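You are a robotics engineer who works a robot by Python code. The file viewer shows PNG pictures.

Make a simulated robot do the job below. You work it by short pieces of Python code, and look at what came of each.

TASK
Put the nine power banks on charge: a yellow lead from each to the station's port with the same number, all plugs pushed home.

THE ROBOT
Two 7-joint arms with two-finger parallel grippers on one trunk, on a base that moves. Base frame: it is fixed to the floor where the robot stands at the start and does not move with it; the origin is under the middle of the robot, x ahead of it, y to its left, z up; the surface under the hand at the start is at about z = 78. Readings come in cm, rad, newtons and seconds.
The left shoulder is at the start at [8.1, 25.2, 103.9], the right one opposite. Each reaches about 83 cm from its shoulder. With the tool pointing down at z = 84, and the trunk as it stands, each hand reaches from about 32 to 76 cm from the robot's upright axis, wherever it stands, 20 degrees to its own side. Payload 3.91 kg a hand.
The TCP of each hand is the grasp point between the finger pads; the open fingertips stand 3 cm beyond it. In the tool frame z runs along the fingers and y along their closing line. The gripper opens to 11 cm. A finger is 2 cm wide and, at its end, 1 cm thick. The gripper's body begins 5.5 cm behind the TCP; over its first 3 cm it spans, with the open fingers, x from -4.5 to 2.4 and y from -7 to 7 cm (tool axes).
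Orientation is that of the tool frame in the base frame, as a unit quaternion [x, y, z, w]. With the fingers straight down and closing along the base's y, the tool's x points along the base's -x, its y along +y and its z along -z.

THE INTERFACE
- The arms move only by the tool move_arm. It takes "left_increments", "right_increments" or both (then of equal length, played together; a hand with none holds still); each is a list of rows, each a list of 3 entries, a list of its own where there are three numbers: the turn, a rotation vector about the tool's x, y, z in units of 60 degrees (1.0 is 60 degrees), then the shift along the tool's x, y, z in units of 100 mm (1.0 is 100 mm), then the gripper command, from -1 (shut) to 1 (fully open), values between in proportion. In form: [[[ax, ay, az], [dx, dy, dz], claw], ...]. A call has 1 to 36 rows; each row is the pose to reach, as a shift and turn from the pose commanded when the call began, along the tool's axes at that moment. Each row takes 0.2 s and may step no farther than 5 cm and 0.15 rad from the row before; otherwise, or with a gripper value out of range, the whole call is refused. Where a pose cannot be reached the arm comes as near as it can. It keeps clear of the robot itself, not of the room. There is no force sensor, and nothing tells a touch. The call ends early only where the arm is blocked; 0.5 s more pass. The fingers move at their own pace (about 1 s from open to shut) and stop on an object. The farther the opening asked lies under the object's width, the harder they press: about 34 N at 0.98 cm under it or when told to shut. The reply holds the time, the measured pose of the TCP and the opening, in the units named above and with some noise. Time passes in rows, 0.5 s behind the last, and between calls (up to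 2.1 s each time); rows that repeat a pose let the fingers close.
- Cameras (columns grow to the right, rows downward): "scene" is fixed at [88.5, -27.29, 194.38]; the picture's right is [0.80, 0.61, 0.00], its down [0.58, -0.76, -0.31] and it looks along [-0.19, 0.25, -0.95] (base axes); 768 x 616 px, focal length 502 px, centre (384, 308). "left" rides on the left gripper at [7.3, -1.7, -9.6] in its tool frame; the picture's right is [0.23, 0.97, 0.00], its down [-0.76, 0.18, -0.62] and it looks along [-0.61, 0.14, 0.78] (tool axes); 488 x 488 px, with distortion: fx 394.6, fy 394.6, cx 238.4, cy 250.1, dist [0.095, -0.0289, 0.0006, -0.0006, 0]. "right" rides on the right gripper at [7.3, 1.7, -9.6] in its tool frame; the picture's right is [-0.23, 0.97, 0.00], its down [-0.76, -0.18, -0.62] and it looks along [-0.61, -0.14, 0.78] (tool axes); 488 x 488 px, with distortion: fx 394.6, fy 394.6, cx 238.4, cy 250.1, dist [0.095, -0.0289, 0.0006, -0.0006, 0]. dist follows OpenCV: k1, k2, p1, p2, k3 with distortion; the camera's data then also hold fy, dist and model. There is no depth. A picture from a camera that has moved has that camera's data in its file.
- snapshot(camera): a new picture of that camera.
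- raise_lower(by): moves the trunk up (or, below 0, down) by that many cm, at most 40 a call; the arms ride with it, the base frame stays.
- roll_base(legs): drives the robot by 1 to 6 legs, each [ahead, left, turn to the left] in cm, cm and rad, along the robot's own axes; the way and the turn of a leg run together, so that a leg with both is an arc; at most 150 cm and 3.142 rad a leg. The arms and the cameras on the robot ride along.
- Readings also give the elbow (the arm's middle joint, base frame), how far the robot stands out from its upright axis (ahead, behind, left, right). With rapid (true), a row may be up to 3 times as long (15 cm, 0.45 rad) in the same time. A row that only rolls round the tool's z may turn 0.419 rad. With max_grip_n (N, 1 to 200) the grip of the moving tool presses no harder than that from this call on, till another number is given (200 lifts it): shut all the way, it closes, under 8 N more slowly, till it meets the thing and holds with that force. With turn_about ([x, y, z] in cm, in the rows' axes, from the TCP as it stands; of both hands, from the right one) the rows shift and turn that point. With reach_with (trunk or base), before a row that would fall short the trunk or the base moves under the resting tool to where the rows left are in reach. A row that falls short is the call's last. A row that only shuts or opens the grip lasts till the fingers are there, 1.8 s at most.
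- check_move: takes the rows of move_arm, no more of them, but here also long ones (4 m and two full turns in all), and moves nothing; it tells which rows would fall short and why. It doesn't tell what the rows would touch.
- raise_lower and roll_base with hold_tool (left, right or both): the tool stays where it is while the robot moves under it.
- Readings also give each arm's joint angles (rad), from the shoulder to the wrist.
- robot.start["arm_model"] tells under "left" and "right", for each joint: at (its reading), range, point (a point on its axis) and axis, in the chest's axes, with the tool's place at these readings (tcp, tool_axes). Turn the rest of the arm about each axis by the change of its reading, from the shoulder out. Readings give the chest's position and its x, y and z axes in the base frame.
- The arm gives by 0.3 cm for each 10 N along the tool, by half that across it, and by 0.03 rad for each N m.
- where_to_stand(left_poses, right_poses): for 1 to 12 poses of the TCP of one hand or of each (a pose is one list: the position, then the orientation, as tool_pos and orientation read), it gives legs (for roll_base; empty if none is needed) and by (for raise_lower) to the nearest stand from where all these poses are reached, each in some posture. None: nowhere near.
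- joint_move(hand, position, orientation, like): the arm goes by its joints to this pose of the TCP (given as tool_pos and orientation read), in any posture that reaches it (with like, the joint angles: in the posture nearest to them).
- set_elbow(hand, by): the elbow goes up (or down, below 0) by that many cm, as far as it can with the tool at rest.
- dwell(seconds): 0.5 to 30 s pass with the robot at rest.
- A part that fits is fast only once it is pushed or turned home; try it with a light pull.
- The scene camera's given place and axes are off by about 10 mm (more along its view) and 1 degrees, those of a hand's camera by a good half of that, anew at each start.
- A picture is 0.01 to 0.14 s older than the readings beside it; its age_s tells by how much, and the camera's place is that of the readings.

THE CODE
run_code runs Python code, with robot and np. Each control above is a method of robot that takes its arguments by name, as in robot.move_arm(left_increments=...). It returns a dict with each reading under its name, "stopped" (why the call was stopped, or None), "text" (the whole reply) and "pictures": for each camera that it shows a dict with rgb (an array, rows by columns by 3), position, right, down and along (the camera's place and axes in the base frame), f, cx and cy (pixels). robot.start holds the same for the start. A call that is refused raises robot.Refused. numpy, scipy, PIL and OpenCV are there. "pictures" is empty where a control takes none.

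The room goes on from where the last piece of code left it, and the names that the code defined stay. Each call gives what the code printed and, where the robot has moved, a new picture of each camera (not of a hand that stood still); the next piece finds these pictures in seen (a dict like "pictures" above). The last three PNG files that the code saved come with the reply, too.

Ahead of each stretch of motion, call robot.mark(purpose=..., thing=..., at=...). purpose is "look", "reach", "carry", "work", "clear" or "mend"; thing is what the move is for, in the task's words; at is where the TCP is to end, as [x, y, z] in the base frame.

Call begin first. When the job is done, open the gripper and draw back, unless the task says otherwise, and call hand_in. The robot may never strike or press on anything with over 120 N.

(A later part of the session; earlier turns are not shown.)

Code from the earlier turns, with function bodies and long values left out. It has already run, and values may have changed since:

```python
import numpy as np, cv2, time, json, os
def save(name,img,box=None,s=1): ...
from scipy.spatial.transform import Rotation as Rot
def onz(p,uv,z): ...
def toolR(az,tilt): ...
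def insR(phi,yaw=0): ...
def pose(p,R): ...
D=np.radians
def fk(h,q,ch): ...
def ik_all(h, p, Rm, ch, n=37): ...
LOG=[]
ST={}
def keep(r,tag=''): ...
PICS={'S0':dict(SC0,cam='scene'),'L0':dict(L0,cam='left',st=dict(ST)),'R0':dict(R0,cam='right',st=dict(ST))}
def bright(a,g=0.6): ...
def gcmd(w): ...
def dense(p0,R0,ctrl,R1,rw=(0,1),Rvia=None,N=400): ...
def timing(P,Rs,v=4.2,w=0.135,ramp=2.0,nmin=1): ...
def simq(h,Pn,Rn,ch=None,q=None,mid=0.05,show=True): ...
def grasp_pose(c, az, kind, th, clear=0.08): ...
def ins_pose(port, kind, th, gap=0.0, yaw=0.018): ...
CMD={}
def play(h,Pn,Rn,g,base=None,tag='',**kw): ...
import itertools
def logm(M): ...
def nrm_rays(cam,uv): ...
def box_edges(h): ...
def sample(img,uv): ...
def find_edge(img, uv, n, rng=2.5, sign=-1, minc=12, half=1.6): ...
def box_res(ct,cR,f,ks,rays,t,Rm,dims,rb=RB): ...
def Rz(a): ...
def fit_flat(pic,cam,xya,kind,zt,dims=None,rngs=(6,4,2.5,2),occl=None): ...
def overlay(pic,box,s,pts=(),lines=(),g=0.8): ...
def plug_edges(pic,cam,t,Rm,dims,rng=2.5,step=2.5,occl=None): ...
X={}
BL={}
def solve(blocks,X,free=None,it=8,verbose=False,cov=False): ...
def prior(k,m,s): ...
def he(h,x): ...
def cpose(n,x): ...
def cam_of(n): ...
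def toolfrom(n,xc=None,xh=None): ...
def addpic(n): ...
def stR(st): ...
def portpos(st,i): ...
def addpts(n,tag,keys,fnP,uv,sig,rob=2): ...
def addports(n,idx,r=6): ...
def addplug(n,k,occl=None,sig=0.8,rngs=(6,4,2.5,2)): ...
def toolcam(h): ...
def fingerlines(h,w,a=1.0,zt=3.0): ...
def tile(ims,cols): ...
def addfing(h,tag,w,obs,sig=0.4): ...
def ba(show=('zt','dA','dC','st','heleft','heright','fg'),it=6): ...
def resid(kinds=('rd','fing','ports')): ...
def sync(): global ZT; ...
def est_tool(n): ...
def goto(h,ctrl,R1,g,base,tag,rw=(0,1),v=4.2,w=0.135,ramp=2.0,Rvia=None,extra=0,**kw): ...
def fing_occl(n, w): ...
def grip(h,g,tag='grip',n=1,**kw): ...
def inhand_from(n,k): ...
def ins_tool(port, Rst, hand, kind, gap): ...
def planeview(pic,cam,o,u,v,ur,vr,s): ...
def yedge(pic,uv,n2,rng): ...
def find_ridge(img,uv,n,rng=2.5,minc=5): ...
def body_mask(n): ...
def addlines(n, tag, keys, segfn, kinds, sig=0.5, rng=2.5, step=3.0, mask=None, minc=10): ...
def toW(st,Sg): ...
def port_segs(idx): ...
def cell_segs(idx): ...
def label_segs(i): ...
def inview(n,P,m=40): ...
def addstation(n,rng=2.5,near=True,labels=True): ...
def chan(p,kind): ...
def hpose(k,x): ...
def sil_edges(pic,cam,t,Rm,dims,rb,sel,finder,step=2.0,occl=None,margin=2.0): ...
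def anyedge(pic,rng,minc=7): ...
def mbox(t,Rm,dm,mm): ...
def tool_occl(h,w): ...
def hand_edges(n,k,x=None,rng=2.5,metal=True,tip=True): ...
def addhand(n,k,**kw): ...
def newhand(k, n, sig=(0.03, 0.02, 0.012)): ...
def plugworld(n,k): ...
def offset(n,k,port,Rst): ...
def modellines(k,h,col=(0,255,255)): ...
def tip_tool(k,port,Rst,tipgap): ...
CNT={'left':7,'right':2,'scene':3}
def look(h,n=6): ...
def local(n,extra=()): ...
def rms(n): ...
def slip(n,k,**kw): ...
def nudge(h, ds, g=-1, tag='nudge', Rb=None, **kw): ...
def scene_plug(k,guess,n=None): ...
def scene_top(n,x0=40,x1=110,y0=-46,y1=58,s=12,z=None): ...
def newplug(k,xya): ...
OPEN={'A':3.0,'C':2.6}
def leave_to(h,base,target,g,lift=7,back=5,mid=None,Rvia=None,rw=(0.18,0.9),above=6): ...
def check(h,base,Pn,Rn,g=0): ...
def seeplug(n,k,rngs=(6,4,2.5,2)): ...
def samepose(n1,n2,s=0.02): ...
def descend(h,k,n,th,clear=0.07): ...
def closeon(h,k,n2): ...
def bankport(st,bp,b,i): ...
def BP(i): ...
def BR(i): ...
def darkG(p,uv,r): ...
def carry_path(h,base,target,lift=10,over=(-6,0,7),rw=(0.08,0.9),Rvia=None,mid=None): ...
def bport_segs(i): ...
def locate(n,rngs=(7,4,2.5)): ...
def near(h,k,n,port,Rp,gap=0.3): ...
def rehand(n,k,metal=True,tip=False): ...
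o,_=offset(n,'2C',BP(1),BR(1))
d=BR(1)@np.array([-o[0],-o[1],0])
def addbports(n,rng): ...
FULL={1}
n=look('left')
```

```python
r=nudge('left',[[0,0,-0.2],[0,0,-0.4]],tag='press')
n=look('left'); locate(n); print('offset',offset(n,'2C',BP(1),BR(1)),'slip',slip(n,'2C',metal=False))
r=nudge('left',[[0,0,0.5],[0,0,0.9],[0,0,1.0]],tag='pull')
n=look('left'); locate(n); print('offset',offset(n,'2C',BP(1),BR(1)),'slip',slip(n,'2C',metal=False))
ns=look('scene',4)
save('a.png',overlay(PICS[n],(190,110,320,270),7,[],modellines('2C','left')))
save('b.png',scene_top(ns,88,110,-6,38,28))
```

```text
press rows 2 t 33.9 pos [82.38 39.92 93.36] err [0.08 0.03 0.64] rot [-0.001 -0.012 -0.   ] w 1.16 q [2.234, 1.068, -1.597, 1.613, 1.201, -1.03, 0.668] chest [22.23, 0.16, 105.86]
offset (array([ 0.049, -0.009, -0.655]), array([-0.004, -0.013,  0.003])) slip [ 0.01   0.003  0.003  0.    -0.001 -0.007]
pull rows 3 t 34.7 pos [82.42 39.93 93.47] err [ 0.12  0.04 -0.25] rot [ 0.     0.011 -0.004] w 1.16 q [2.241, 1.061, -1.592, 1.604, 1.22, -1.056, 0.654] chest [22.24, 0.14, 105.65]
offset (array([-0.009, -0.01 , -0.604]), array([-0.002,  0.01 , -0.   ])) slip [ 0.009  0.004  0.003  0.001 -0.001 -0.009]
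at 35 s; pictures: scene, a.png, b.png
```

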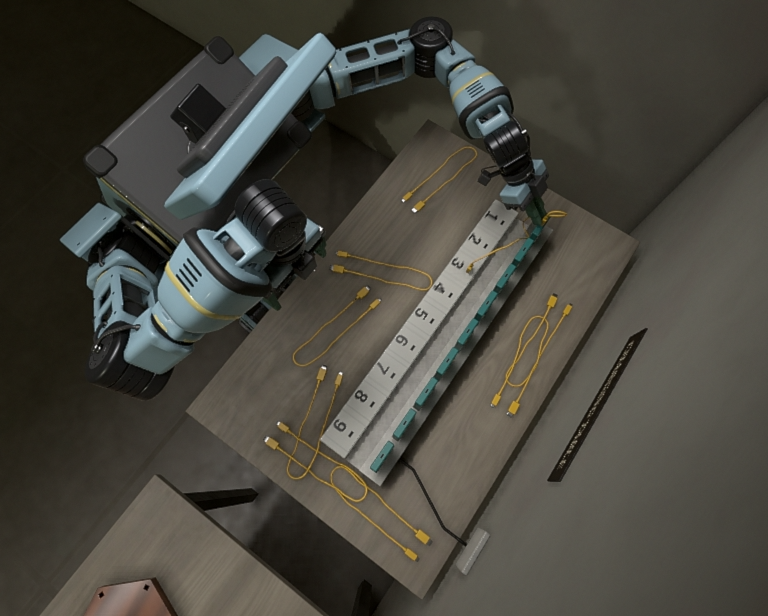

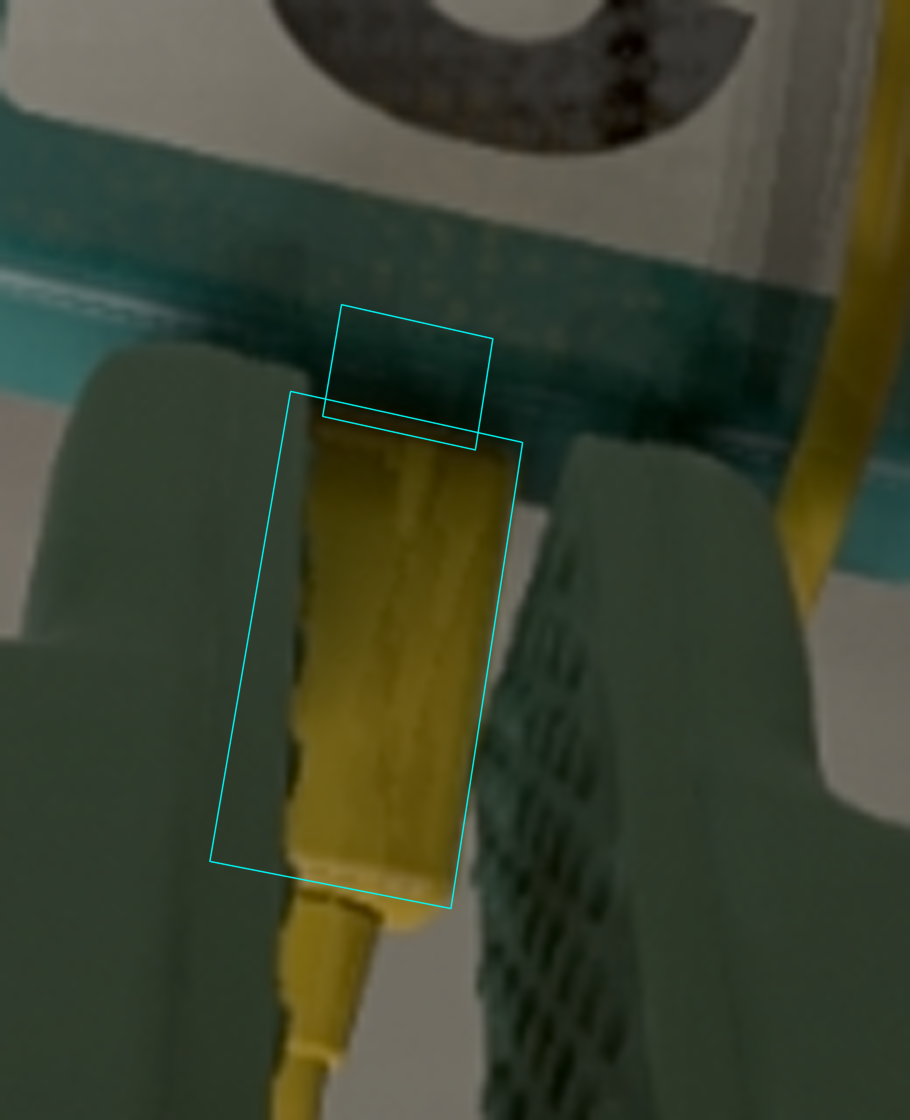

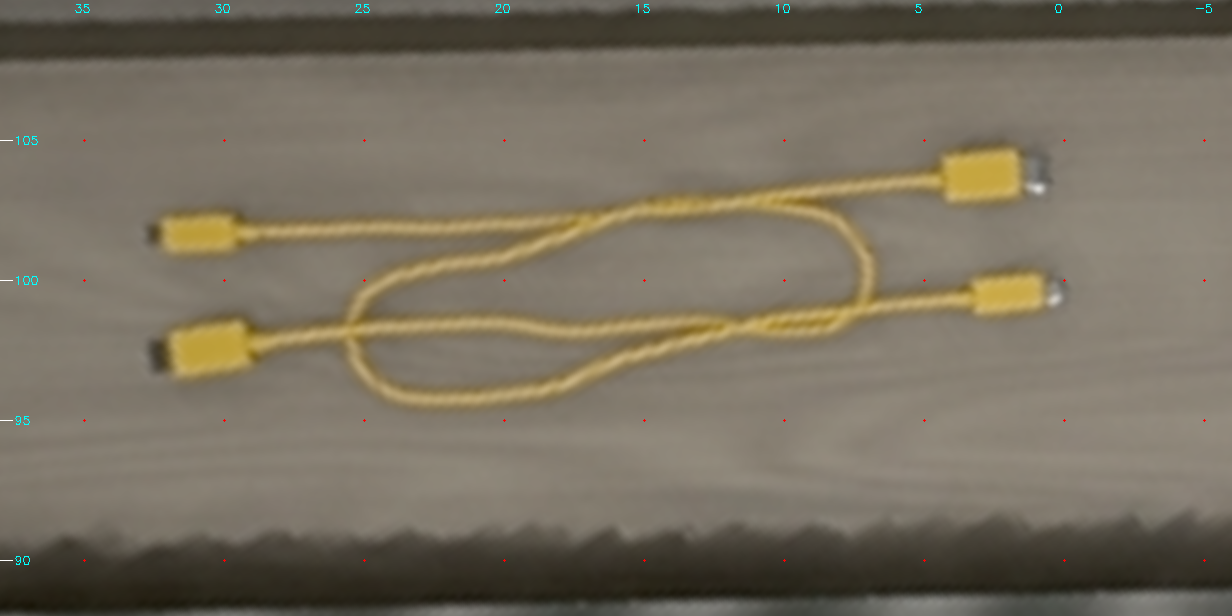

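```python
for x in(105,112,120,128,136,150):
    for h,y in(('left',20),):
        r=robot.where_to_stand(**{h+'_poses':[pose((x,y,100),insR(D(80)))]}); print(x,h,r.get('legs'),r.get('by'),r['text'][:80].replace('\n',' '))
for x in(100,104,108,112,120):
    r=robot.where_to_stand(left_poses=[pose((x,28,81),toolR(D(90),D(40)))]); print(x,r.get('legs'),r.get('by'))
print(ST['robot x, y, heading'],ST['stands out'],ST['trunk travel left (down, up)'],ST['chest axes'])
for t_,s_ in LOG: print(t_,s_['chest position'],round(s_['chest axes'][2][0],3),s_['trunk travel left (down, up)'],s_['right_tool_pos'])
save('a.png',tile([overlay(PICS['L2'],(388,0,488,200),4,g=.45),overlay(PICS['L13'],(388,0,488,200),4,g=.45)],2))
save('b.png',bright(PICS[ns]['rgb'],.5),(130,60,400,340),4)
```

```text
105 left [[15.0, 0.0, 0.0]] 0.0 legs: [[15.0, 0.0, 0.0]] by: 0.0
112 left [[22.5, 0.0, 0.0]] 0.0 legs: [[22.5, 0.0, 0.0]] by: 0.0
120 left [[22.5, 0.0, 0.0], [0.0, 0.0, -0.262]] 10.0 legs: [[22.5, 0.0, 0.0], [0.0, 0.0, -0.262]] by: 10.0
128 left [[22.5, 0.0, 0.0], [0.0, 0.0, -0.524]] 10.0 legs: [[22.5, 0.0, 0.0], [0.0, 0.0, -0.524]] by: 10.0
136 left None None legs: None by: None
150 left None None legs: None by: None
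100 [[22.5, 0.0, 0.0], [0.0, 0.0, -0.524]] 10.0
104 [[22.5, 0.0, 0.0], [0.0, 0.0, -0.524]] 10.0
108 [[22.5, 0.0, 0.0], [0.0, 0.0, -0.524]] 10.0
112 [[22.5, 0.0, 0.0], [0.0, 0.0, -0.524]] 10.0
120 None None
[15.73, -0.03, 0.001] [69.3, 31.4, 59.4, 43.4] [-30.6, 20.8] [[0.837, 0.0032, -0.5472], [-0.0039, 1.0, -0.0001], [0.5472, 0.0022, 0.837]]
start [6.34, 0.03, 104.94] 0.554 [-30.0, 21.4] [41.97, -10.05, 117.96]
base16 [22.5, -0.06, 104.91] 0.554 [-30.0, 21.4] [57.95, -9.82, 118.02]
view2A [22.46, -0.05, 104.9] 0.554 [-30.0, 21.4] [57.9, -9.83, 118.07]
pre2A [22.37, -0.04, 104.73] 0.555 [-30.0, 21.4] [57.91, -9.83, 118.06]
down2A [22.37, -0.04, 104.73] 0.555 [-30.0, 21.4] [57.92, -9.83, 118.06]
grip [22.37, -0.04, 104.73] 0.555 [-30.0, 21.4] [57.91, -9.83, 118.06]
to3 [22.28, 0.21, 105.64] 0.549 [-30.0, 21.4] [57.93, -9.84, 118.03]
near3 [22.28, 0.21, 105.64] 0.549 [-30.6, 20.8] [57.91, -9.83, 118.06]
in3 [22.17, 0.18, 105.54] 0.548 [-30.6, 20.8] [57.97, -9.86, 118.0]
nudge [22.12, 0.18, 105.54] 0.548 [-30.6, 20.8] [57.93, -9.86, 118.01]
nudge [22.13, 0.18, 105.54] 0.548 [-30.6, 20.8] [57.94, -9.86, 118.01]
nudge [22.24, 0.03, 105.51] 0.547 [-30.6, 20.8] [57.88, -10.0, 118.16]
pull [22.34, 0.15, 105.59] 0.549 [-30.6, 20.8] [58.0, -9.98, 118.07]
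pre2C [22.42, -0.03, 105.32] 0.551 [-30.6, 20.8] [57.98, -10.0, 118.06]
down2C [22.21, 0.12, 105.78] 0.547 [-30.6, 20.8] [58.0, -10.02, 118.04]
shut2C [22.2, 0.12, 105.78] 0.547 [-30.6, 20.8] [57.98, -10.0, 118.06]
toB1 [22.33, -0.01, 105.48] 0.549 [-30.6, 20.8] [57.99, -10.0, 118.06]
near2C [22.21, -0.04, 105.66] 0.547 [-30.6, 20.8] [57.98, -10.01, 118.03]
align [22.22, -0.04, 105.66] 0.547 [-30.6, 20.8] [57.99, -10.01, 118.06]
dwell [22.21, -0.04, 105.66] 0.547 [-30.6, 20.8] [57.98, -10.0, 118.06]
align [22.2, -0.04, 105.66] 0.547 [-30.6, 20.8] [57.97, -10.0, 118.06]
in [22.16, -0.05, 105.66] 0.546 [-30.6, 20.8] [57.88, -10.02, 117.96]
in [22.16, -0.07, 105.66] 0.547 [-30.6, 20.8] [57.88, -10.04, 117.95]
press [22.23, 0.16, 105.86] 0.546 [-30.6, 20.8] [57.9, -9.96, 118.02]
pull [22.24, 0.14, 105.65] 0.547 [-30.6, 20.8] [58.06, -9.96, 118.07]
at 35 s; pictures: scene, a.png, b.png
```

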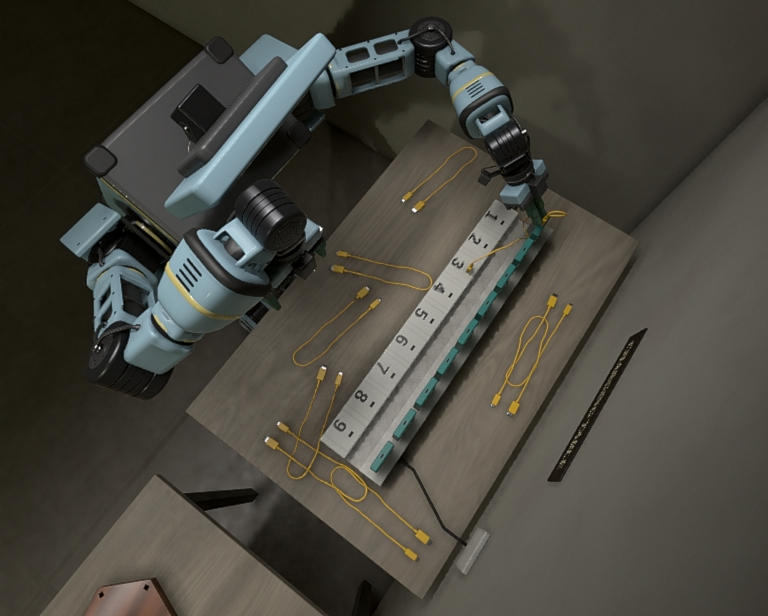

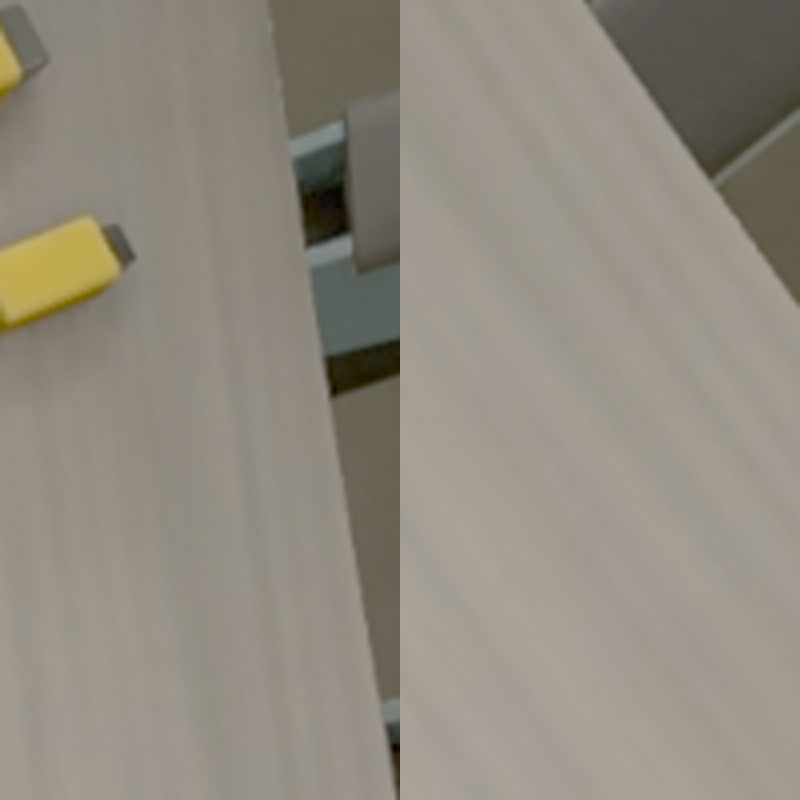

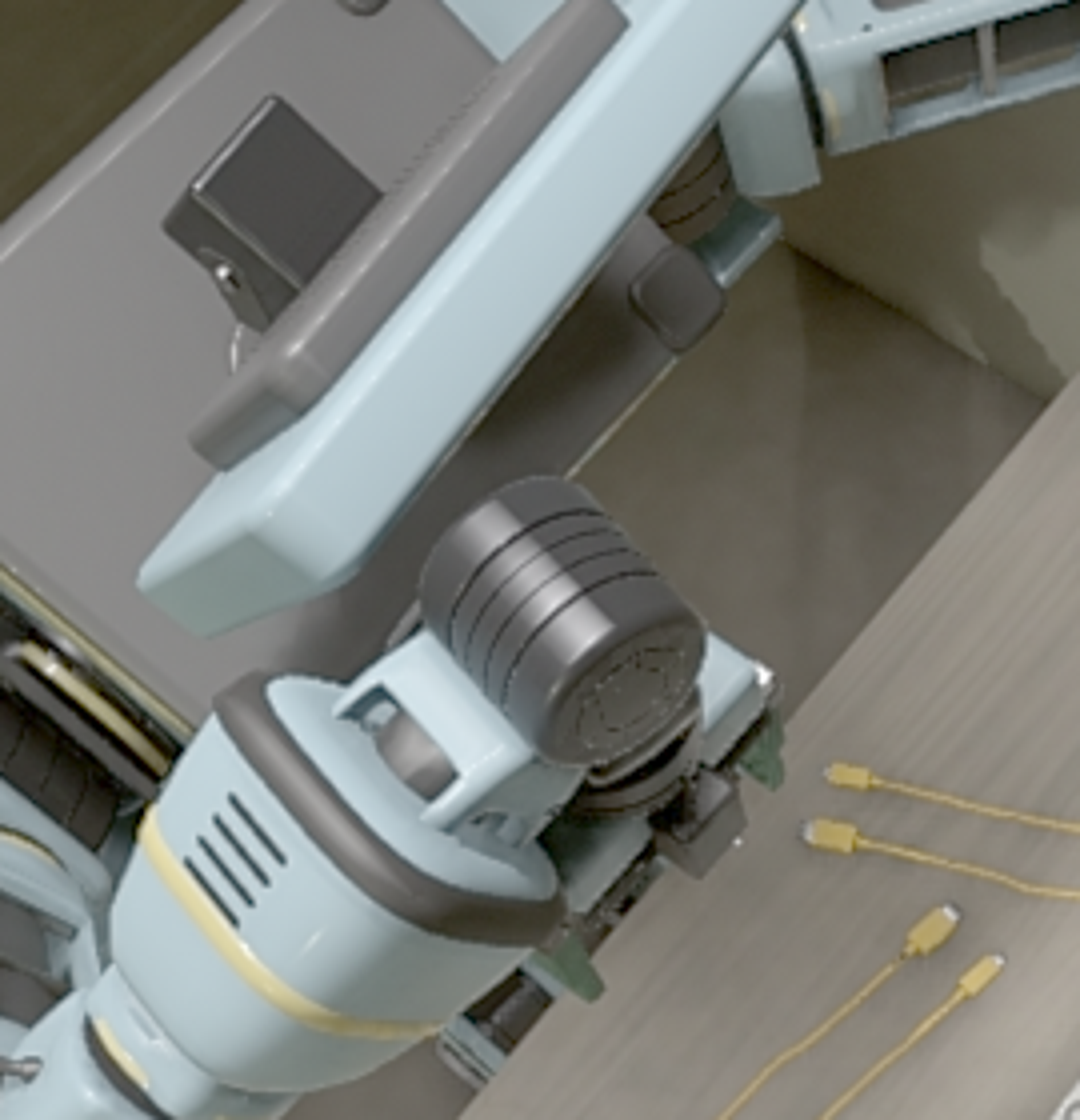

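```python
sync()
def chest_at(bx,by,hd,up=0):
    tilt=0.58-0.0095*up; c=np.array([6.4-0.24*up,0,105.5+up]); Rm=Rot.from_euler('y',tilt).as_matrix()
    return np.array([bx,by,0])+Rz(hd)@c,Rz(hd)@Rm
def seg_clear(P,r,boxes):
    d=1e9
    for lo,hi in boxes:
        q=np.maximum(0,np.maximum(np.array(lo)-P,P-np.array(hi))); d=min(d,(np.linalg.norm(q,axis=1)-r).min())
    return d
BOX=[((84.3,-27.5,78),(87,43.5,90.2)),((42,-43,74),(109,57,78.2)),((112,-100,0),(130,100,200)),((0,79,0),(130,100,200))]
def arm_clear(p,Rm,elb,boxes=BOX):
    W=p-19*Rm[:,2]; u=(elb-W)/np.linalg.norm(elb-W)
    s=np.array([0,4,9,12,15,18,22,26,30.]); r=np.array([6,5,7,7,7,6.5,5.5,5,6.5])
    return seg_clear(W+s[:,None]*u,r,boxes)
FAR={'8A':(97.5,30.5,97),'8C':(101.7,30.8,91),'9A':(103.8,2.9,-87),'9C':(99.6,2.0,-87)}
def best(h,p,Rm,ch,br=None,boxes=BOX):
    o=[x for x in ik_all(h,p,Rm,ch,24) if (br is None or np.sign(x[0][5])==br) and x[0][2]<0.3]
    if not o: return None
    sc=[(min(x[1].min()*10,arm_clear(p,Rm,x[2],boxes)),x) for x in o]; s,x=max(sc,key=lambda a:a[0])
    return s,x[0],x[1].min(),arm_clear(p,Rm,x[2],boxes),x[2]
def targets(th):
    T={k:grasp_pose(v[:2],D(v[2]),k[1],D(th)) for k,v in FAR.items()}
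    for i in(2,6): T['B%d'%i]=ins_pose(BP(i),'C',D(th))
    for i in(1,4): T['P%d'%i]=ins_pose(portpos(X['st'],i),'A',D(th))
    return T
out=[]
for th in(40,50):
    T=targets(th)
    for bx,by,hd,up in itertools.product((30,34,37),(-6,2,10),(0,-15,-30),(0,10)):
        ch=chest_at(bx,by,D(hd),up); rs={}
        for k,(p,Rm) in T.items():
            b_=best('left',p,Rm,ch,-1); rs[k]=-9 if b_ is None else b_[0]
            if b_ is None: break
        out.append((min(rs.values()),th,bx,by,hd,up,{k:round(float(v),1) for k,v in rs.items()}))
for th in(40,50):
    for o in sorted([q for q in out if q[1]==th],key=lambda a:-a[0])[:7]: print(round(o[0],1),o[1:])
```

```text
0.5 (40, 37, 2, 0, 10, {'8A': 3.9, '8C': 4.1, '9A': 2.9, '9C': 3.4, 'B2': 0.5, 'B6': 4.4, 'P1': 0.6, 'P4': 0.6})
-9 (40, 30, -6, 0, 0, {'8A': 2.2, '8C': -9.0})
-9 (40, 30, -6, 0, 10, {'8A': -9.0})
-9 (40, 30, -6, -15, 0, {'8A': 3.0, '8C': 3.4, '9A': 2.7, '9C': 2.9, 'B2': 0.9, 'B6': 1.3, 'P1': 1.1, 'P4': -9.0})
-9 (40, 30, -6, -15, 10, {'8A': 3.8, '8C': 4.1, '9A': 2.9, '9C': 3.2, 'B2': 1.9, 'B6': 2.6, 'P1': 2.8, 'P4': -9.0})
-9 (40, 30, -6, -30, 0, {'8A': 4.9, '8C': 3.9, '9A': 2.9, '9C': 3.0, 'B2': 0.5, 'B6': -9.0})
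-9 (40, 30, -6, -30, 10, {'8A': 4.3, '8C': 4.1, '9A': 2.9, '9C': 4.1, 'B2': 1.2, 'B6': 0.3, 'P1': 3.0, 'P4': -9.0})
-9 (50, 30, -6, 0, 0, {'8A': 0.3, '8C': -9.0})
-9 (50, 30, -6, 0, 10, {'8A': -9.0})
-9 (50, 30, -6, -15, 0, {'8A': 2.1, '8C': 2.4, '9A': 0.7, '9C': 0.6, 'B2': 1.7, 'B6': 2.1, 'P1': 1.4, 'P4': -9.0})
-9 (50, 30, -6, -15, 10, {'8A': 2.3, '8C': 2.2, '9A': -9.0})
-9 (50, 30, -6, -30, 0, {'8A': 3.8, '8C': 3.0, '9A': 2.7, '9C': 2.7, 'B2': 1.2, 'B6': -9.0})
-9 (50, 30, -6, -30, 10, {'8A': 3.1, '8C': 3.9, '9A': 2.2, '9C': 2.5, 'B2': 1.6, 'B6': 0.7, 'P1': 2.9, 'P4': -9.0})
-9 (50, 30, 2, 0, 0, {'8A': -0.6, '8C': -9.0})
at 35 s; pictures: none, as the robot has not moved
```

```python
def fast(h,p,Rm,ch,br,boxes=BOX,n=14):
    o=[x for x in ik_all(h,p,Rm,ch,n) if np.sign(x[0][5])==br and x[0][2]<0.3]
    if not o: return -9
    return max(min(x[1].min()*15,arm_clear(p,Rm,x[2],boxes)) for x in o)
def plugbox(i,top=95): c=BP(i); return ((c[0]-.6,c[1]-1,90),(c[0]+.6,c[1]+1,top))
t0=time.time(); out=[]
th=40; T={k:grasp_pose(v[:2],D(v[2]),k[1],D(th)) for k,v in FAR.items()}
TI={'B%d'%i:ins_pose(BP(i),'C',D(th)) for i in(2,3,4,6)}; TI.update({'P%d'%i:ins_pose(portpos(X['st'],i),'A',D(th)) for i in(1,2,4,5)})
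for bx,by,hd,up in itertools.product((24,27,30,33),(-10,-4,2,8),(-10,-20,-30),(0,8,16)):
    ch=chest_at(bx,by,D(hd),up); rs={}
    for k in('8C','9A','8A','9C'):
        rs[k]=fast('left',*T[k],ch,-1)
        if rs[k]<1.5: break
    else:
        for k,(p,Rm) in TI.items(): rs[k]=fast('left',p,Rm,ch,-1)
        out.append((bx,by,hd,up,rs))
print(time.time()-t0,len(out))
for pa in((('P1','B2'),('P4','B6')),(('P1','B2'),('P2','B4')),(('P1','B2'),('P5','B3'))):
    print(pa)
    sc=lambda o:min([o[4][k] for k in FAR]+[o[4][k] for q in pa for k in q])
    for o in sorted(out,key=lambda o:-sc(o))[:4]: print('  %.1f'%sc(o),o[:4],{k:round(float(v),1) for k,v in o[4].items()})
```

```text
14.731456518173218 81
(('P1', 'B2'), ('P4', 'B6'))
  1.3 (30, 2, -30, 16) {'8C': 4.1, '9A': 2.9, '8A': 5.6, '9C': 4.8, 'B2': 1.4, 'B3': 0.6, 'B4': 0.9, 'B6': 4.9, 'P1': 3.7, 'P2': 1.8, 'P4': 1.3, 'P5': 2.8}
  1.3 (30, -10, -30, 16) {'8C': 4.1, '9A': 2.9, '8A': 5.2, '9C': 3.9, 'B2': 4.7, 'B3': 2.3, 'B4': 0.9, 'B6': 1.6, 'P1': 2.8, 'P2': 5.0, 'P4': 1.3, 'P5': 1.1}
  1.3 (33, 2, -20, 16) {'8C': 4.1, '9A': 2.9, '8A': 5.2, '9C': 4.4, 'B2': 1.3, 'B3': 0.8, 'B4': 1.5, 'B6': 5.2, 'P1': 3.1, 'P2': 1.6, 'P4': 1.8, 'P5': 3.6}
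  1.3 (33, -10, -20, 16) {'8C': 4.1, '9A': 2.9, '8A': 5.2, '9C': 4.4, 'B2': 4.1, 'B3': 2.0, 'B4': 1.0, 'B6': 2.4, 'P1': 4.6, 'P2': 4.3, 'P4': 1.3, 'P5': 1.4}
(('P1', 'B2'), ('P2', 'B4'))
  1.5 (24, -10, -20, 0) {'8C': 2.6, '9A': 1.6, '8A': 2.2, '9C': 2.2, 'B2': 4.8, 'B3': 2.6, 'B4': 1.5, 'B6': 2.5, 'P1': 4.5, 'P2': 1.9, 'P4': -9.0, 'P5': -9.0}
  1.3 (24, -10, -30, 8) {'8C': 4.1, '9A': 2.9, '8A': 3.5, '9C': 2.7, 'B2': 5.2, 'B3': 2.8, 'B4': 1.3, 'B6': 1.7, 'P1': 4.6, 'P2': 3.8, 'P4': -9.0, 'P5': -9.0}
  1.3 (33, 2, -20, 16) {'8C': 4.1, '9A': 2.9, '8A': 5.2, '9C': 4.4, 'B2': 1.3, 'B3': 0.8, 'B4': 1.5, 'B6': 5.2, 'P1': 3.1, 'P2': 1.6, 'P4': 1.8, 'P5': 3.6}
  1.2 (27, -10, -20, 8) {'8C': 3.9, '9A': 2.9, '8A': 3.8, '9C': 3.1, 'B2': 4.5, 'B3': 2.3, 'B4': 1.2, 'B6': 2.5, 'P1': 6.0, 'P2': 2.9, 'P4': -9.0, 'P5': -9.0}
(('P1', 'B2'), ('P5', 'B3'))
  1.4 (33, -10, -20, 16) {'8C': 4.1, '9A': 2.9, '8A': 5.2, '9C': 4.4, 'B2': 4.1, 'B3': 2.0, 'B4': 1.0, 'B6': 2.4, 'P1': 4.6, 'P2': 4.3, 'P4': 1.3, 'P5': 1.4}
  1.1 (30, -4, -30, 16) {'8C': 4.1, '9A': 2.9, '8A': 5.4, '9C': 4.3, 'B2': 2.8, 'B3': 1.1, 'B4': 0.6, 'B6': 3.0, 'P1': 4.5, 'P2': 3.2, 'P4': 1.0, 'P5': 1.6}
  1.1 (33, -4, -20, 16) {'8C': 4.1, '9A': 2.9, '8A': 5.3, '9C': 4.5, 'B2': 2.4, 'B3': 1.1, 'B4': 0.9, 'B6': 4.0, 'P1': 4.9, 'P2': 2.7, 'P4': 1.2, 'P5': 2.2}
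  1.1 (30, -10, -30, 16) {'8C': 4.1, '9A': 2.9, '8A': 5.2, '9C': 3.9, 'B2': 4.7, 'B3': 2.3, 'B4': 0.9, 'B6': 1.6, 'P1': 2.8, 'P2': 5.0, 'P4': 1.3, 'P5': 1.1}
at 35 s; pictures: none, as the robot has not moved
```

```python
def seq2(h,poses,ch,q,names,lift=16,boxes=BOX,mid=0.05):
    for (a,b),nm in zip(zip(poses[:-1],poses[1:]),names):
        top=max(a[0][2],b[0][2])+lift
        Pn,Rn=timing(*dense(a[0],a[1],[np.r_[a[0][:2],top],np.r_[b[0][:2],top],b[0]],b[1],rw=(0.1,0.9)))
        o=simq(h,Pn,Rn,ch,q,show=False,mid=mid); q=o[-1][0]
        cl=[arm_clear(p,Rm,x[3][3],boxes) for p,Rm,x in zip(Pn,Rn,o)]
        print(' ',nm,len(Pn),q.round(2),'maxerr %.1f'%max(x[1] for x in o),'minmg %.2f'%min(x[2].min() for x in o),'j',np.argmin(np.min([x[2] for x in o],0))+1,'elb',o[-1][3][3].round(0),'clear %.1f end %.1f'%(min(cl),cl[-1]))
    return q
for stand in((27,-10,-20,8),(30,-6,-18,10),(29,-8,-20,10)):
    ch=chest_at(stand[0],stand[1],D(stand[2]),stand[3]); q=np.array([2.3,1.07,-1.57,1.85,1.2,-1.1,0.65])
    p_,R_,_,_=fk('left',q,ch); print(stand,p_.round(0))
    seq2('left',[(p_,R_),T['9C'],TI['B6'],T['8C'],TI['B2'],T['8A'],TI['P1'],T['9A']],ch,q,['9C','B6','8C','B2','8A','P1','9A'],lift=10)
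```

```text
(27, -10, -20, 8) [ 96.  -1. 109.]
  9C 24 [ 1.6   0.83 -1.21  0.93  2.01 -1.13  1.81] maxerr 0.0 minmg 0.46 j 6 elb [ 70.  25. 102.] clear 1.1 end 1.1
  B6 20 [ 1.91  1.03 -1.66  2.35  0.49 -1.6   1.73] maxerr 0.0 minmg 0.16 j 4 elb [ 69.  30. 109.] clear 1.9 end 15.5
  8C 20 [ 1.84  0.7  -1.78  0.59  1.09 -1.45 -1.17] maxerr 0.0 minmg 0.16 j 4 elb [ 73.  21. 106.] clear 3.1 end 3.1
  B2 20 [ 1.96  2.02 -1.75  2.22  0.7  -0.67  1.02] maxerr 0.0 minmg 0.29 j 4 elb [ 41.  45. 113.] clear 3.9 end 16.2
  8A 20 [ 1.75  0.85 -1.53  0.89  0.94 -1.65 -0.99] maxerr 0.0 minmg 0.14 j 6 elb [ 71.  25. 105.] clear 2.1 end 2.1
  P1 19 [ 2.08  2.28 -2.11  2.11  0.59 -0.34  0.82] maxerr 0.0 minmg 0.26 j 6 elb [ 32.  44. 111.] clear 2.9 end 12.4
  9A 20 [ 1.72  0.58 -1.23  0.36  2.05 -1.3   1.54] maxerr 0.0 minmg 0.29 j 2 elb [ 73.  17. 103.] clear 2.4 end 2.4
(30, -6, -18, 10) [ 98.   5. 112.]
  9C 25 [ 1.56  0.76 -1.24  1.03  1.94 -1.03  1.92] maxerr 0.0 minmg 0.46 j 6 elb [ 72.  29. 103.] clear 1.5 end 1.5
  B6 20 [ 1.95  0.81 -1.8   2.3   0.48 -1.67  1.89] maxerr 0.0 minmg 0.20 j 4 elb [ 74.  30. 111.] clear 2.2 end 15.0
  8C 20 [ 1.84  0.67 -1.87  0.77  1.14 -1.49 -1.  ] maxerr 0.0 minmg 0.19 j 4 elb [ 75.  25. 108.] clear 4.1 end 4.1
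  B2 20 [ 1.89  1.93 -1.8   2.34  0.46 -0.77  1.28] maxerr 0.0 minmg 0.16 j 4 elb [ 45.  50. 115.] clear 4.1 end 16.2
  8A 20 [ 1.75  0.79 -1.65  1.    1.01 -1.67 -0.83] maxerr 0.0 minmg 0.14 j 6 elb [ 73.  29. 107.] clear 2.9 end 2.9
  P1 19 [ 2.1   2.25 -2.25  2.23  0.2  -0.43  1.16] maxerr 0.0 minmg 0.23 j 4 elb [ 34.  48. 112.] clear 3.7 end 12.4
  9A 20 [ 1.64  0.6  -1.25  0.63  2.02 -1.15  1.71] maxerr 0.0 minmg 0.18 j 4 elb [ 74.  23. 104.] clear 2.6 end 2.6
(29, -8, -20, 10) [ 97.   1. 112.]
  9C 25 [ 1.54  0.83 -1.23  1.01  1.99 -1.05  1.86] maxerr 0.0 minmg 0.46 j 6 elb [ 71.  27. 103.] clear 1.6 end 1.6
  B6 20 [ 1.89  0.94 -1.73  2.34  0.44 -1.65  1.82] maxerr 0.0 minmg 0.16 j 4 elb [ 72.  30. 110.] clear 2.4 end 15.2
  8C 20 [ 1.81  0.73 -1.82  0.73  1.11 -1.47 -1.05] maxerr 0.0 minmg 0.15 j 4 elb [ 74.  24. 107.] clear 3.9 end 3.9
  B2 20 [ 1.94  2.01 -1.83  2.29  0.52 -0.7   1.18] maxerr 0.0 minmg 0.22 j 4 elb [ 43.  47. 115.] clear 4.1 end 16.2
  8A 20 [ 1.7   0.85 -1.55  0.98  0.95 -1.66 -0.89] maxerr 0.0 minmg 0.15 j 6 elb [ 72.  28. 106.] clear 2.6 end 2.6
  P1 19 [ 2.11  2.3  -2.22  2.17  0.35 -0.36  1.  ] maxerr 0.0 minmg 0.26 j 6 elb [ 33.  45. 112.] clear 3.4 end 12.4
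  9A 20 [ 1.64  0.65 -1.26  0.59  2.07 -1.18  1.65] maxerr 0.0 minmg 0.24 j 4 elb [ 74.  22. 104.] clear 2.7 end 2.7
at 35 s; pictures: none, as the robot has not moved
```

```python
b=CMD['left']; tg=(np.array([76,33,102.]),toolR(D(-69),D(38)))
c1=b[0]-6*b[1][:,2]
Pn,Rn=timing(*dense(b[0],b[1],[c1,c1+[-3,0,4],tg[0]],tg[1],rw=(0.25,1.0)))
Pn=np.vstack([b[0],Pn]); Rn=np.concatenate([b[1][None],Rn]); print(Pn.round(1))
if check('left',b,Pn,Rn):
    robot.mark(purpose='clear',thing='small plug in power bank 3',at=[76,33,102])
    r=play('left',Pn,Rn,gcmd(OPEN['C']),base=b,tag='leaveB1')
    ns=look('scene',4); save('a.png',bright(PICS[ns]['rgb']),(400,130,620,330),5)
```

```text
[[ 82.3  39.9  93.7]
 [ 81.7  39.9  94.5]
 [ 79.7  39.8  96.9]
 [ 79.   39.6  97.8]
 [ 78.5  39.5  98.4]
 [ 78.1  39.3  98.9]
 [ 77.8  39.2  99.3]
 [ 77.5  39.   99.7]
 [ 77.3  38.8 100. ]
 [ 77.   38.6 100.3]
 [ 76.8  38.3 100.6]
 [ 76.7  38.  100.9]
 [ 76.5  37.7 101.1]
 [ 76.3  37.3 101.3]
 [ 76.2  36.9 101.5]
 [ 76.1  36.5 101.7]
 [ 76.   35.9 101.8]
 [ 76.   35.2 101.9]
 [ 75.9  34.3 102. ]
 [ 76.   33.4 102. ]
 [ 76.   33.  102. ]]
rows 21 sim err 0.00 min margins [0.7  1.38 1.   0.8  0.87 0.41 0.62] end q [ 2.18  1.   -1.23  1.39  1.99 -1.46  2.38] elbow [ 44.  52. 106.] wrist [ 72.  44. 117.]
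every row is in reach
leaveB1 rows 21 t 39.6 pos [ 76.07  32.91 101.92] err [ 0.07 -0.09 -0.08] rot [-0.006  0.005  0.   ] w 2.57 q [2.316, 1.018, -1.435, 1.389, 2.093, -1.391, 2.346] chest [22.31, 0.05, 105.49]
at 40 s; pictures: scene, left, a.png
```

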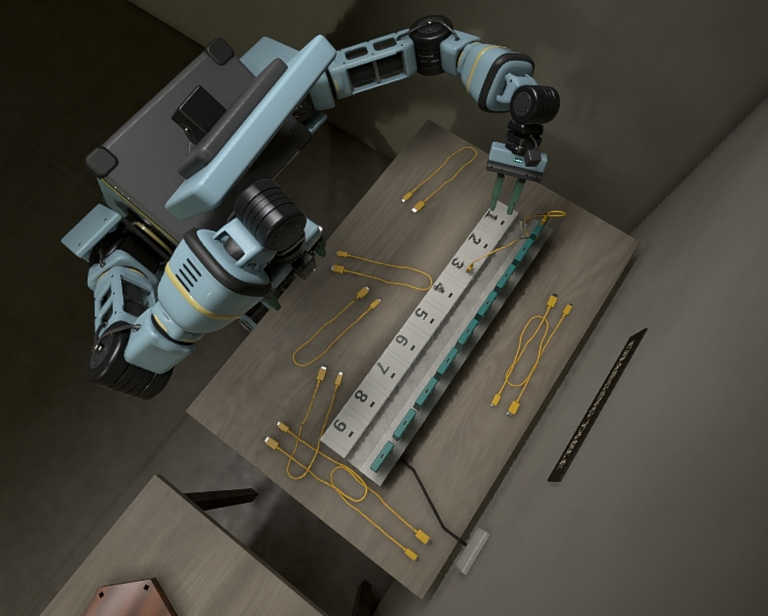

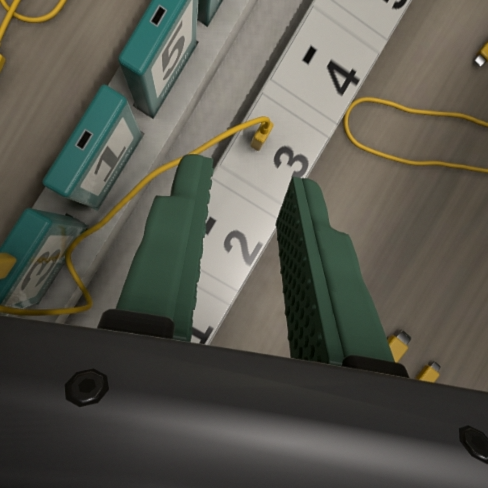

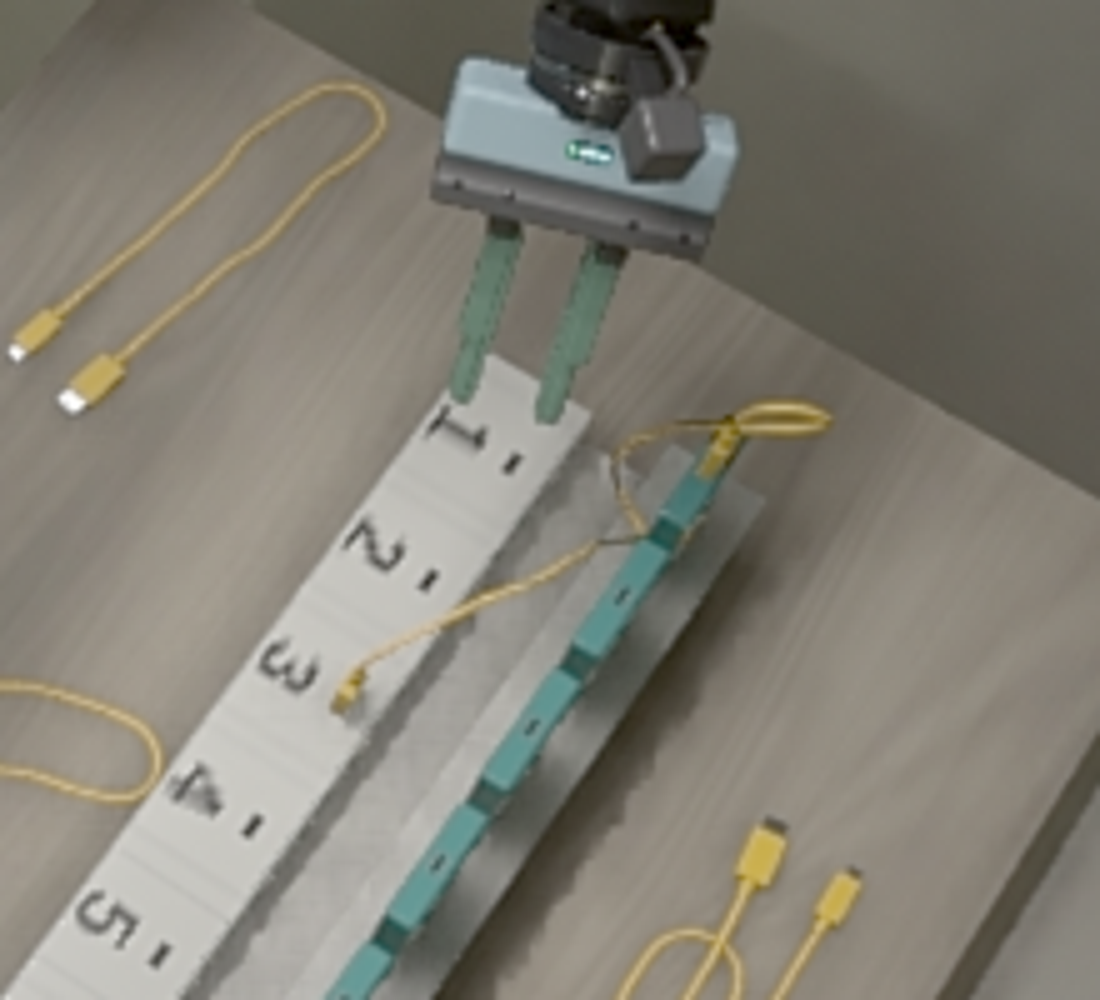

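```python
n=look('left'); print(locate(n),rms(n)); sd=ba(('bp','lb','heleft','st','zt'))
robot.mark(purpose='reach',thing='yellow lead behind the rack',at=[99.6,4,81])
r=keep(robot.raise_lower(by=10),'up10'); print(r['text'])
```

```text
([21, 88, 31, 40, 44, 0], []) {'rd': 1.73, 'pedge': 0.38, 'cell': 0.44, 'lab1': 0.47, 'lab2': 0.22, 'lab3': 0.22}
bp [8.493 8.709 0.147 0.45 ] [0.024 0.016 0.007 0.05 ]
lb [7.687 5.335 2.393 2.433] [0.012 0.008 0.006 0.005]
heleft [-0.445 -0.012  0.378 -0.    -0.008 -0.007] [0.02  0.013 0.033 0.001 0.001 0.001]
st [77.093  7.818 81.474  0.02   7.998] [0.027 0.019 0.027 0.001 0.003]
zt [78.208] [0.042]
time_s: 41.4
left_tool_pos: [76.22, 33.05, 111.86]
left_orientation: [0.779, -0.534, 0.269, 0.187]
left_width: 2.57
left_joint angles: [1.815, 0.84, -0.757, 1.29, 1.724, -1.681, 2.402]
left_elbow: [45.84, 48.62, 111.16]
right_tool_pos: [58.09, -9.86, 127.82]
right_orientation: [-0.002, 1.0, 0.0, 0.0]
right_width: 11.0
right_joint angles: [2.621, 0.401, -1.353, 1.504, -1.002, 2.011, -1.845]
right_elbow: [48.26, -35.24, 132.21]
trunk travel left (down, up): [-40.6, 10.8]
robot x, y, heading: [15.74, -0.03, 0.001]
stands out: [65.1, 28.9, 56.3, 42.7]
chest position: [20.58, 0.02, 115.07]
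chest axes: [[0.896, 0.0035, -0.444], [-0.0039, 1.0, -0.0001], [0.444, 0.0018, 0.896]]
at 41 s; pictures: scene, right, left
```

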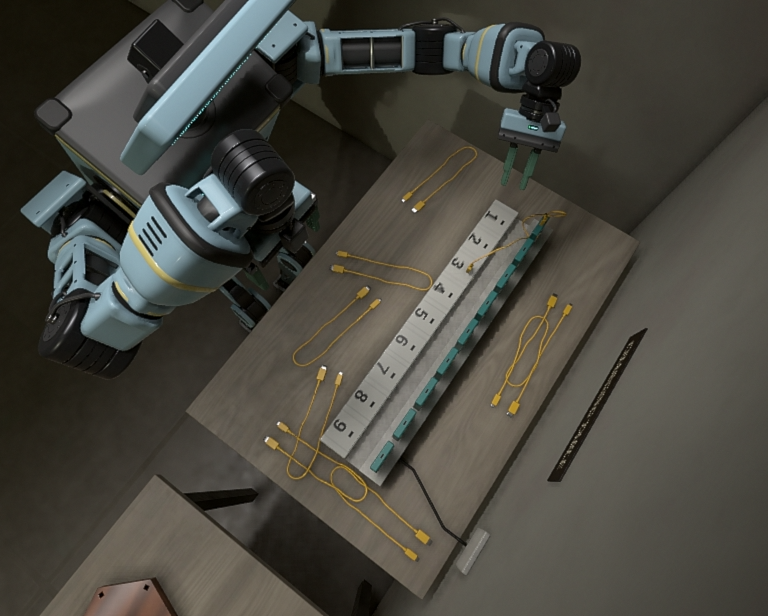

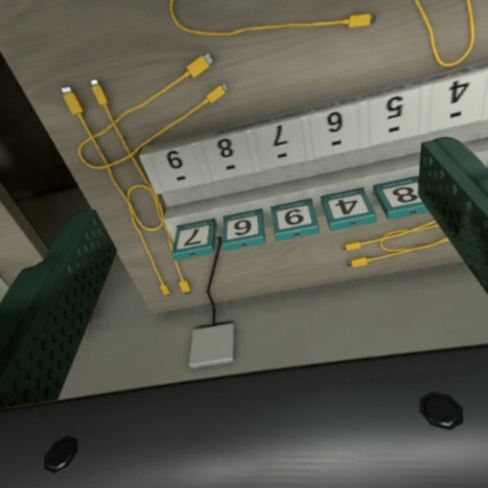

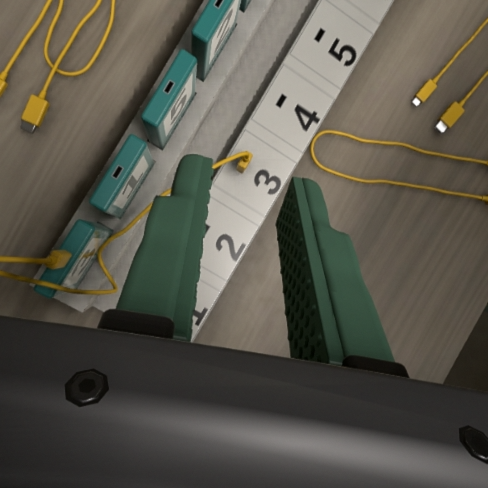

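```python
def locate_far(n):
    for rng in(4,2.5,2):
        o=addstation(n,rng,near=False); local(n)
    return o
n=look('left'); print(locate(n),rms(n))
n=look('right'); PICS[n]['near']=False; addports(n,range(4,10),5); local(n); print(locate_far(n),rms(n))
r=keep(robot.roll_base(legs=[[15.1,-3.7,-0.314]]),'far'); print(r['text'])
nl=look('left'); nr=look('right')
save('a.png',bright(PICS[nl]['rgb'],.8),(0,0,488,380),2.6)
```

```text
([28, 80, 10, 22, 27, 24, 0], []) {'rd': 1.22, 'pedge': 0.27, 'cell': 0.4, 'lab1': 0.73, 'lab2': 1.61, 'lab3': 1.22, 'lab4': 1.38}
[78, 0, 0, 14, 20, 18, 18, 17] {'rd': 1.44, 'ports': 0.49, 'cell': 0.73, 'lab5': 0.28, 'lab6': 0.24, 'lab7': 0.32, 'lab8': 0.37, 'lab9': 0.41}
time_s: 43.4
left_tool_pos: [97.84, 6.62, 111.95]
left_orientation: [0.686, -0.651, 0.236, 0.226]
left_width: 2.57
left_joint angles: [1.82, 0.838, -0.761, 1.292, 1.723, -1.682, 2.405]
left_elbow: [73.78, 31.11, 111.39]
right_tool_pos: [67.07, -28.54, 127.99]
right_orientation: [0.156, 0.988, 0.0, 0.0]
right_width: 11.0
right_joint angles: [2.623, 0.401, -1.351, 1.504, -1.002, 2.012, -1.845]
right_elbow: [50.21, -49.49, 132.44]
trunk travel left (down, up): [-40.5, 11.0]
robot x, y, heading: [30.47, -5.95, -0.32]
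stands out: [64.9, 28.9, 56.3, 42.7]
chest position: [34.55, -7.3, 115.01]
chest axes: [[0.8524, -0.2772, -0.4433], [0.3092, 0.951, -0.0002], [0.4216, -0.1369, 0.8964]]
at 43 s; pictures: scene, right, left, a.png
```

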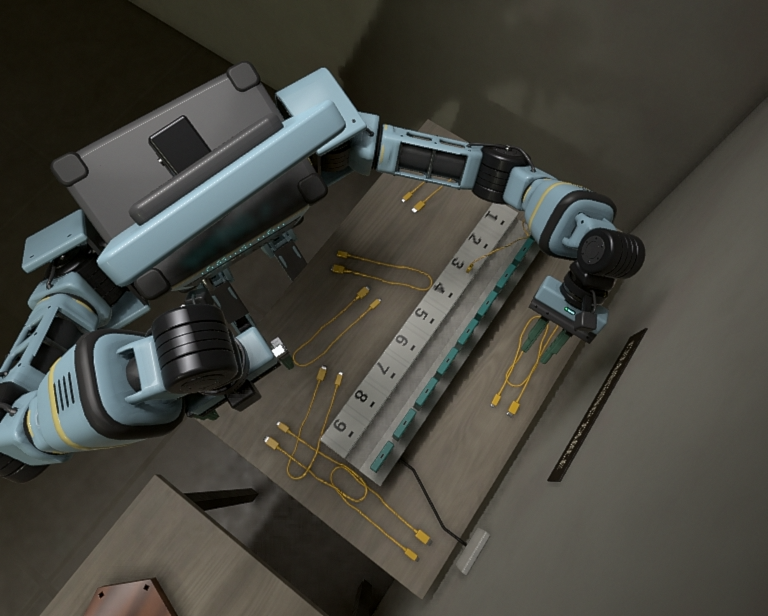

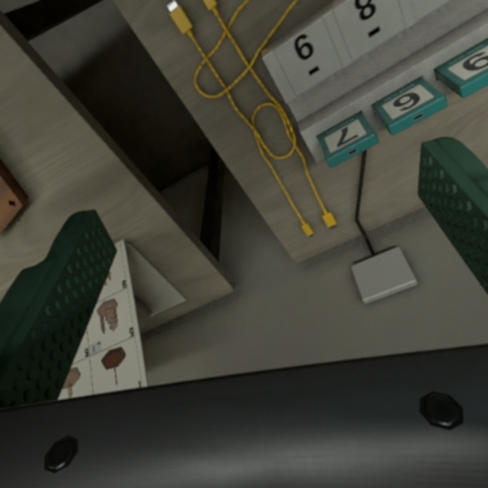

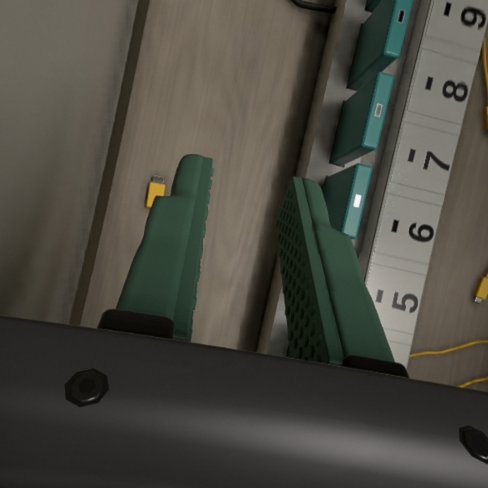

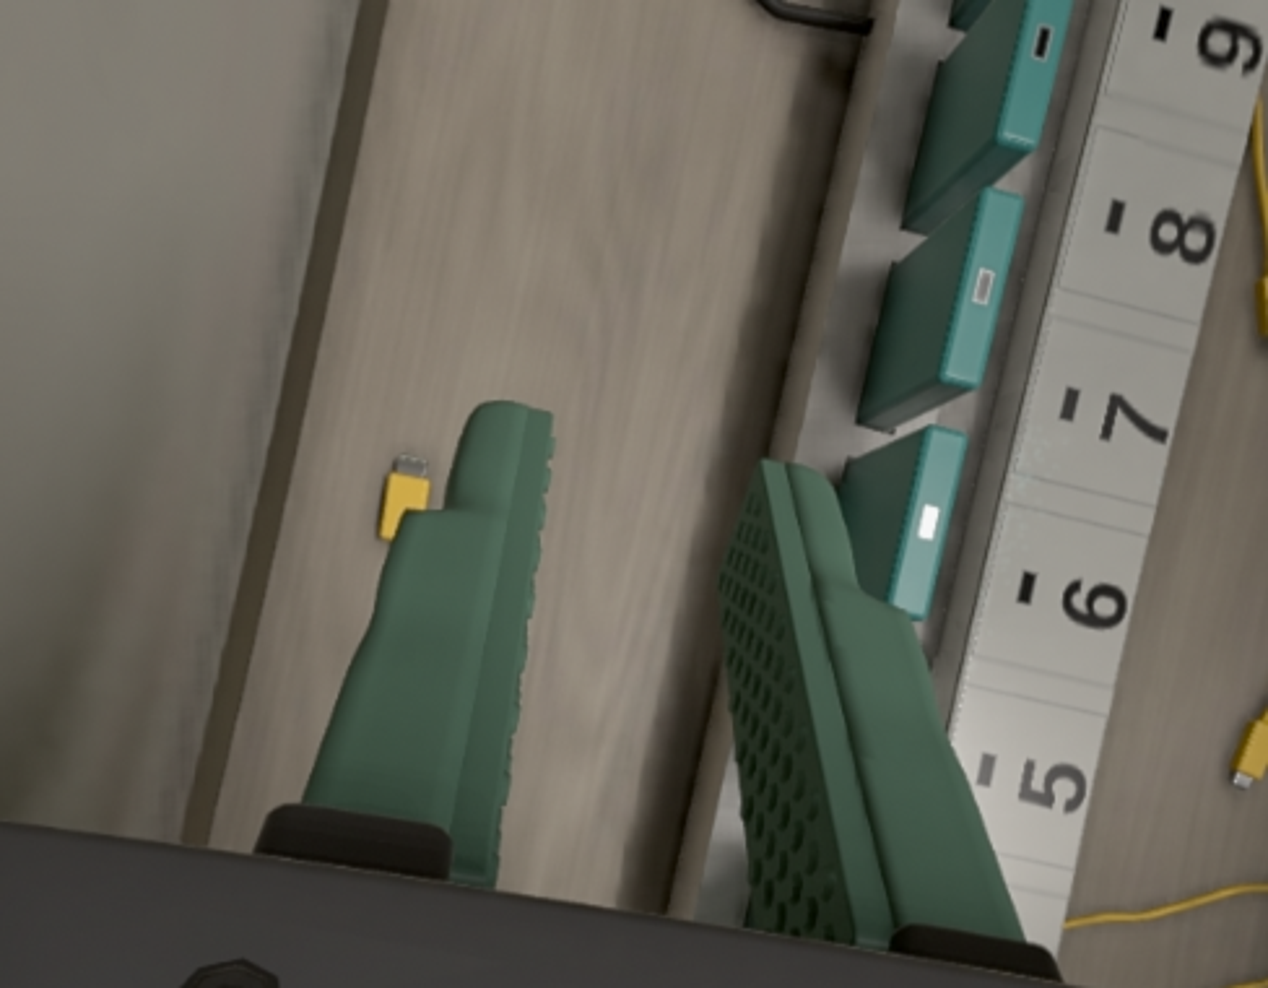

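```python
print(CNT,nl,nr)
for nn in('L%d'%(CNT['left']-2),'R2','R3',nl):
    for key in [q for q in BL if q[1]==nn]: del BL[key]
a,b_='L%d'%(CNT['left']-3),'L%d'%(CNT['left']-2)
save('a.png',tile([overlay(PICS[a],(0,0,90,90),7),overlay(PICS[b_],(20,0,125,105),6)],2))
save('b.png',tile([overlay(PICS['R1'],(350,250,488,320),9),overlay(PICS['R2'],(340,210,478,280),9)],1))
c=cam_of(nl)
print('table edge',onz(c,[[148,5],[84,320]],78.2))
c=cam_of('R1'); print(onz(c,[[150,348],[440,318]],78.2))
# wall: from the socket box and wall/floor line in the scene picture
c=cam_of('S0'); print('floor line',onz(c,[[378,592],[366,612]],0.0), 'table back edge',onz(c,[[636,242],[423,596]],78.2))
```

```text
{'left': 29, 'right': 4, 'scene': 8} L28 R3
table edge [[108.79  -16.694  78.2  ]
 [107.692  17.846  78.2  ]]
[[108.608 -39.541  78.2  ]
 [111.485  14.345  78.2  ]]
floor line [[109.789 -58.238   0.   ]
 [110.139 -65.499   0.   ]] table back edge [[106.711  57.495  78.2  ]
 [109.313 -40.77   78.2  ]]
at 43 s; pictures: a.png, b.png
```

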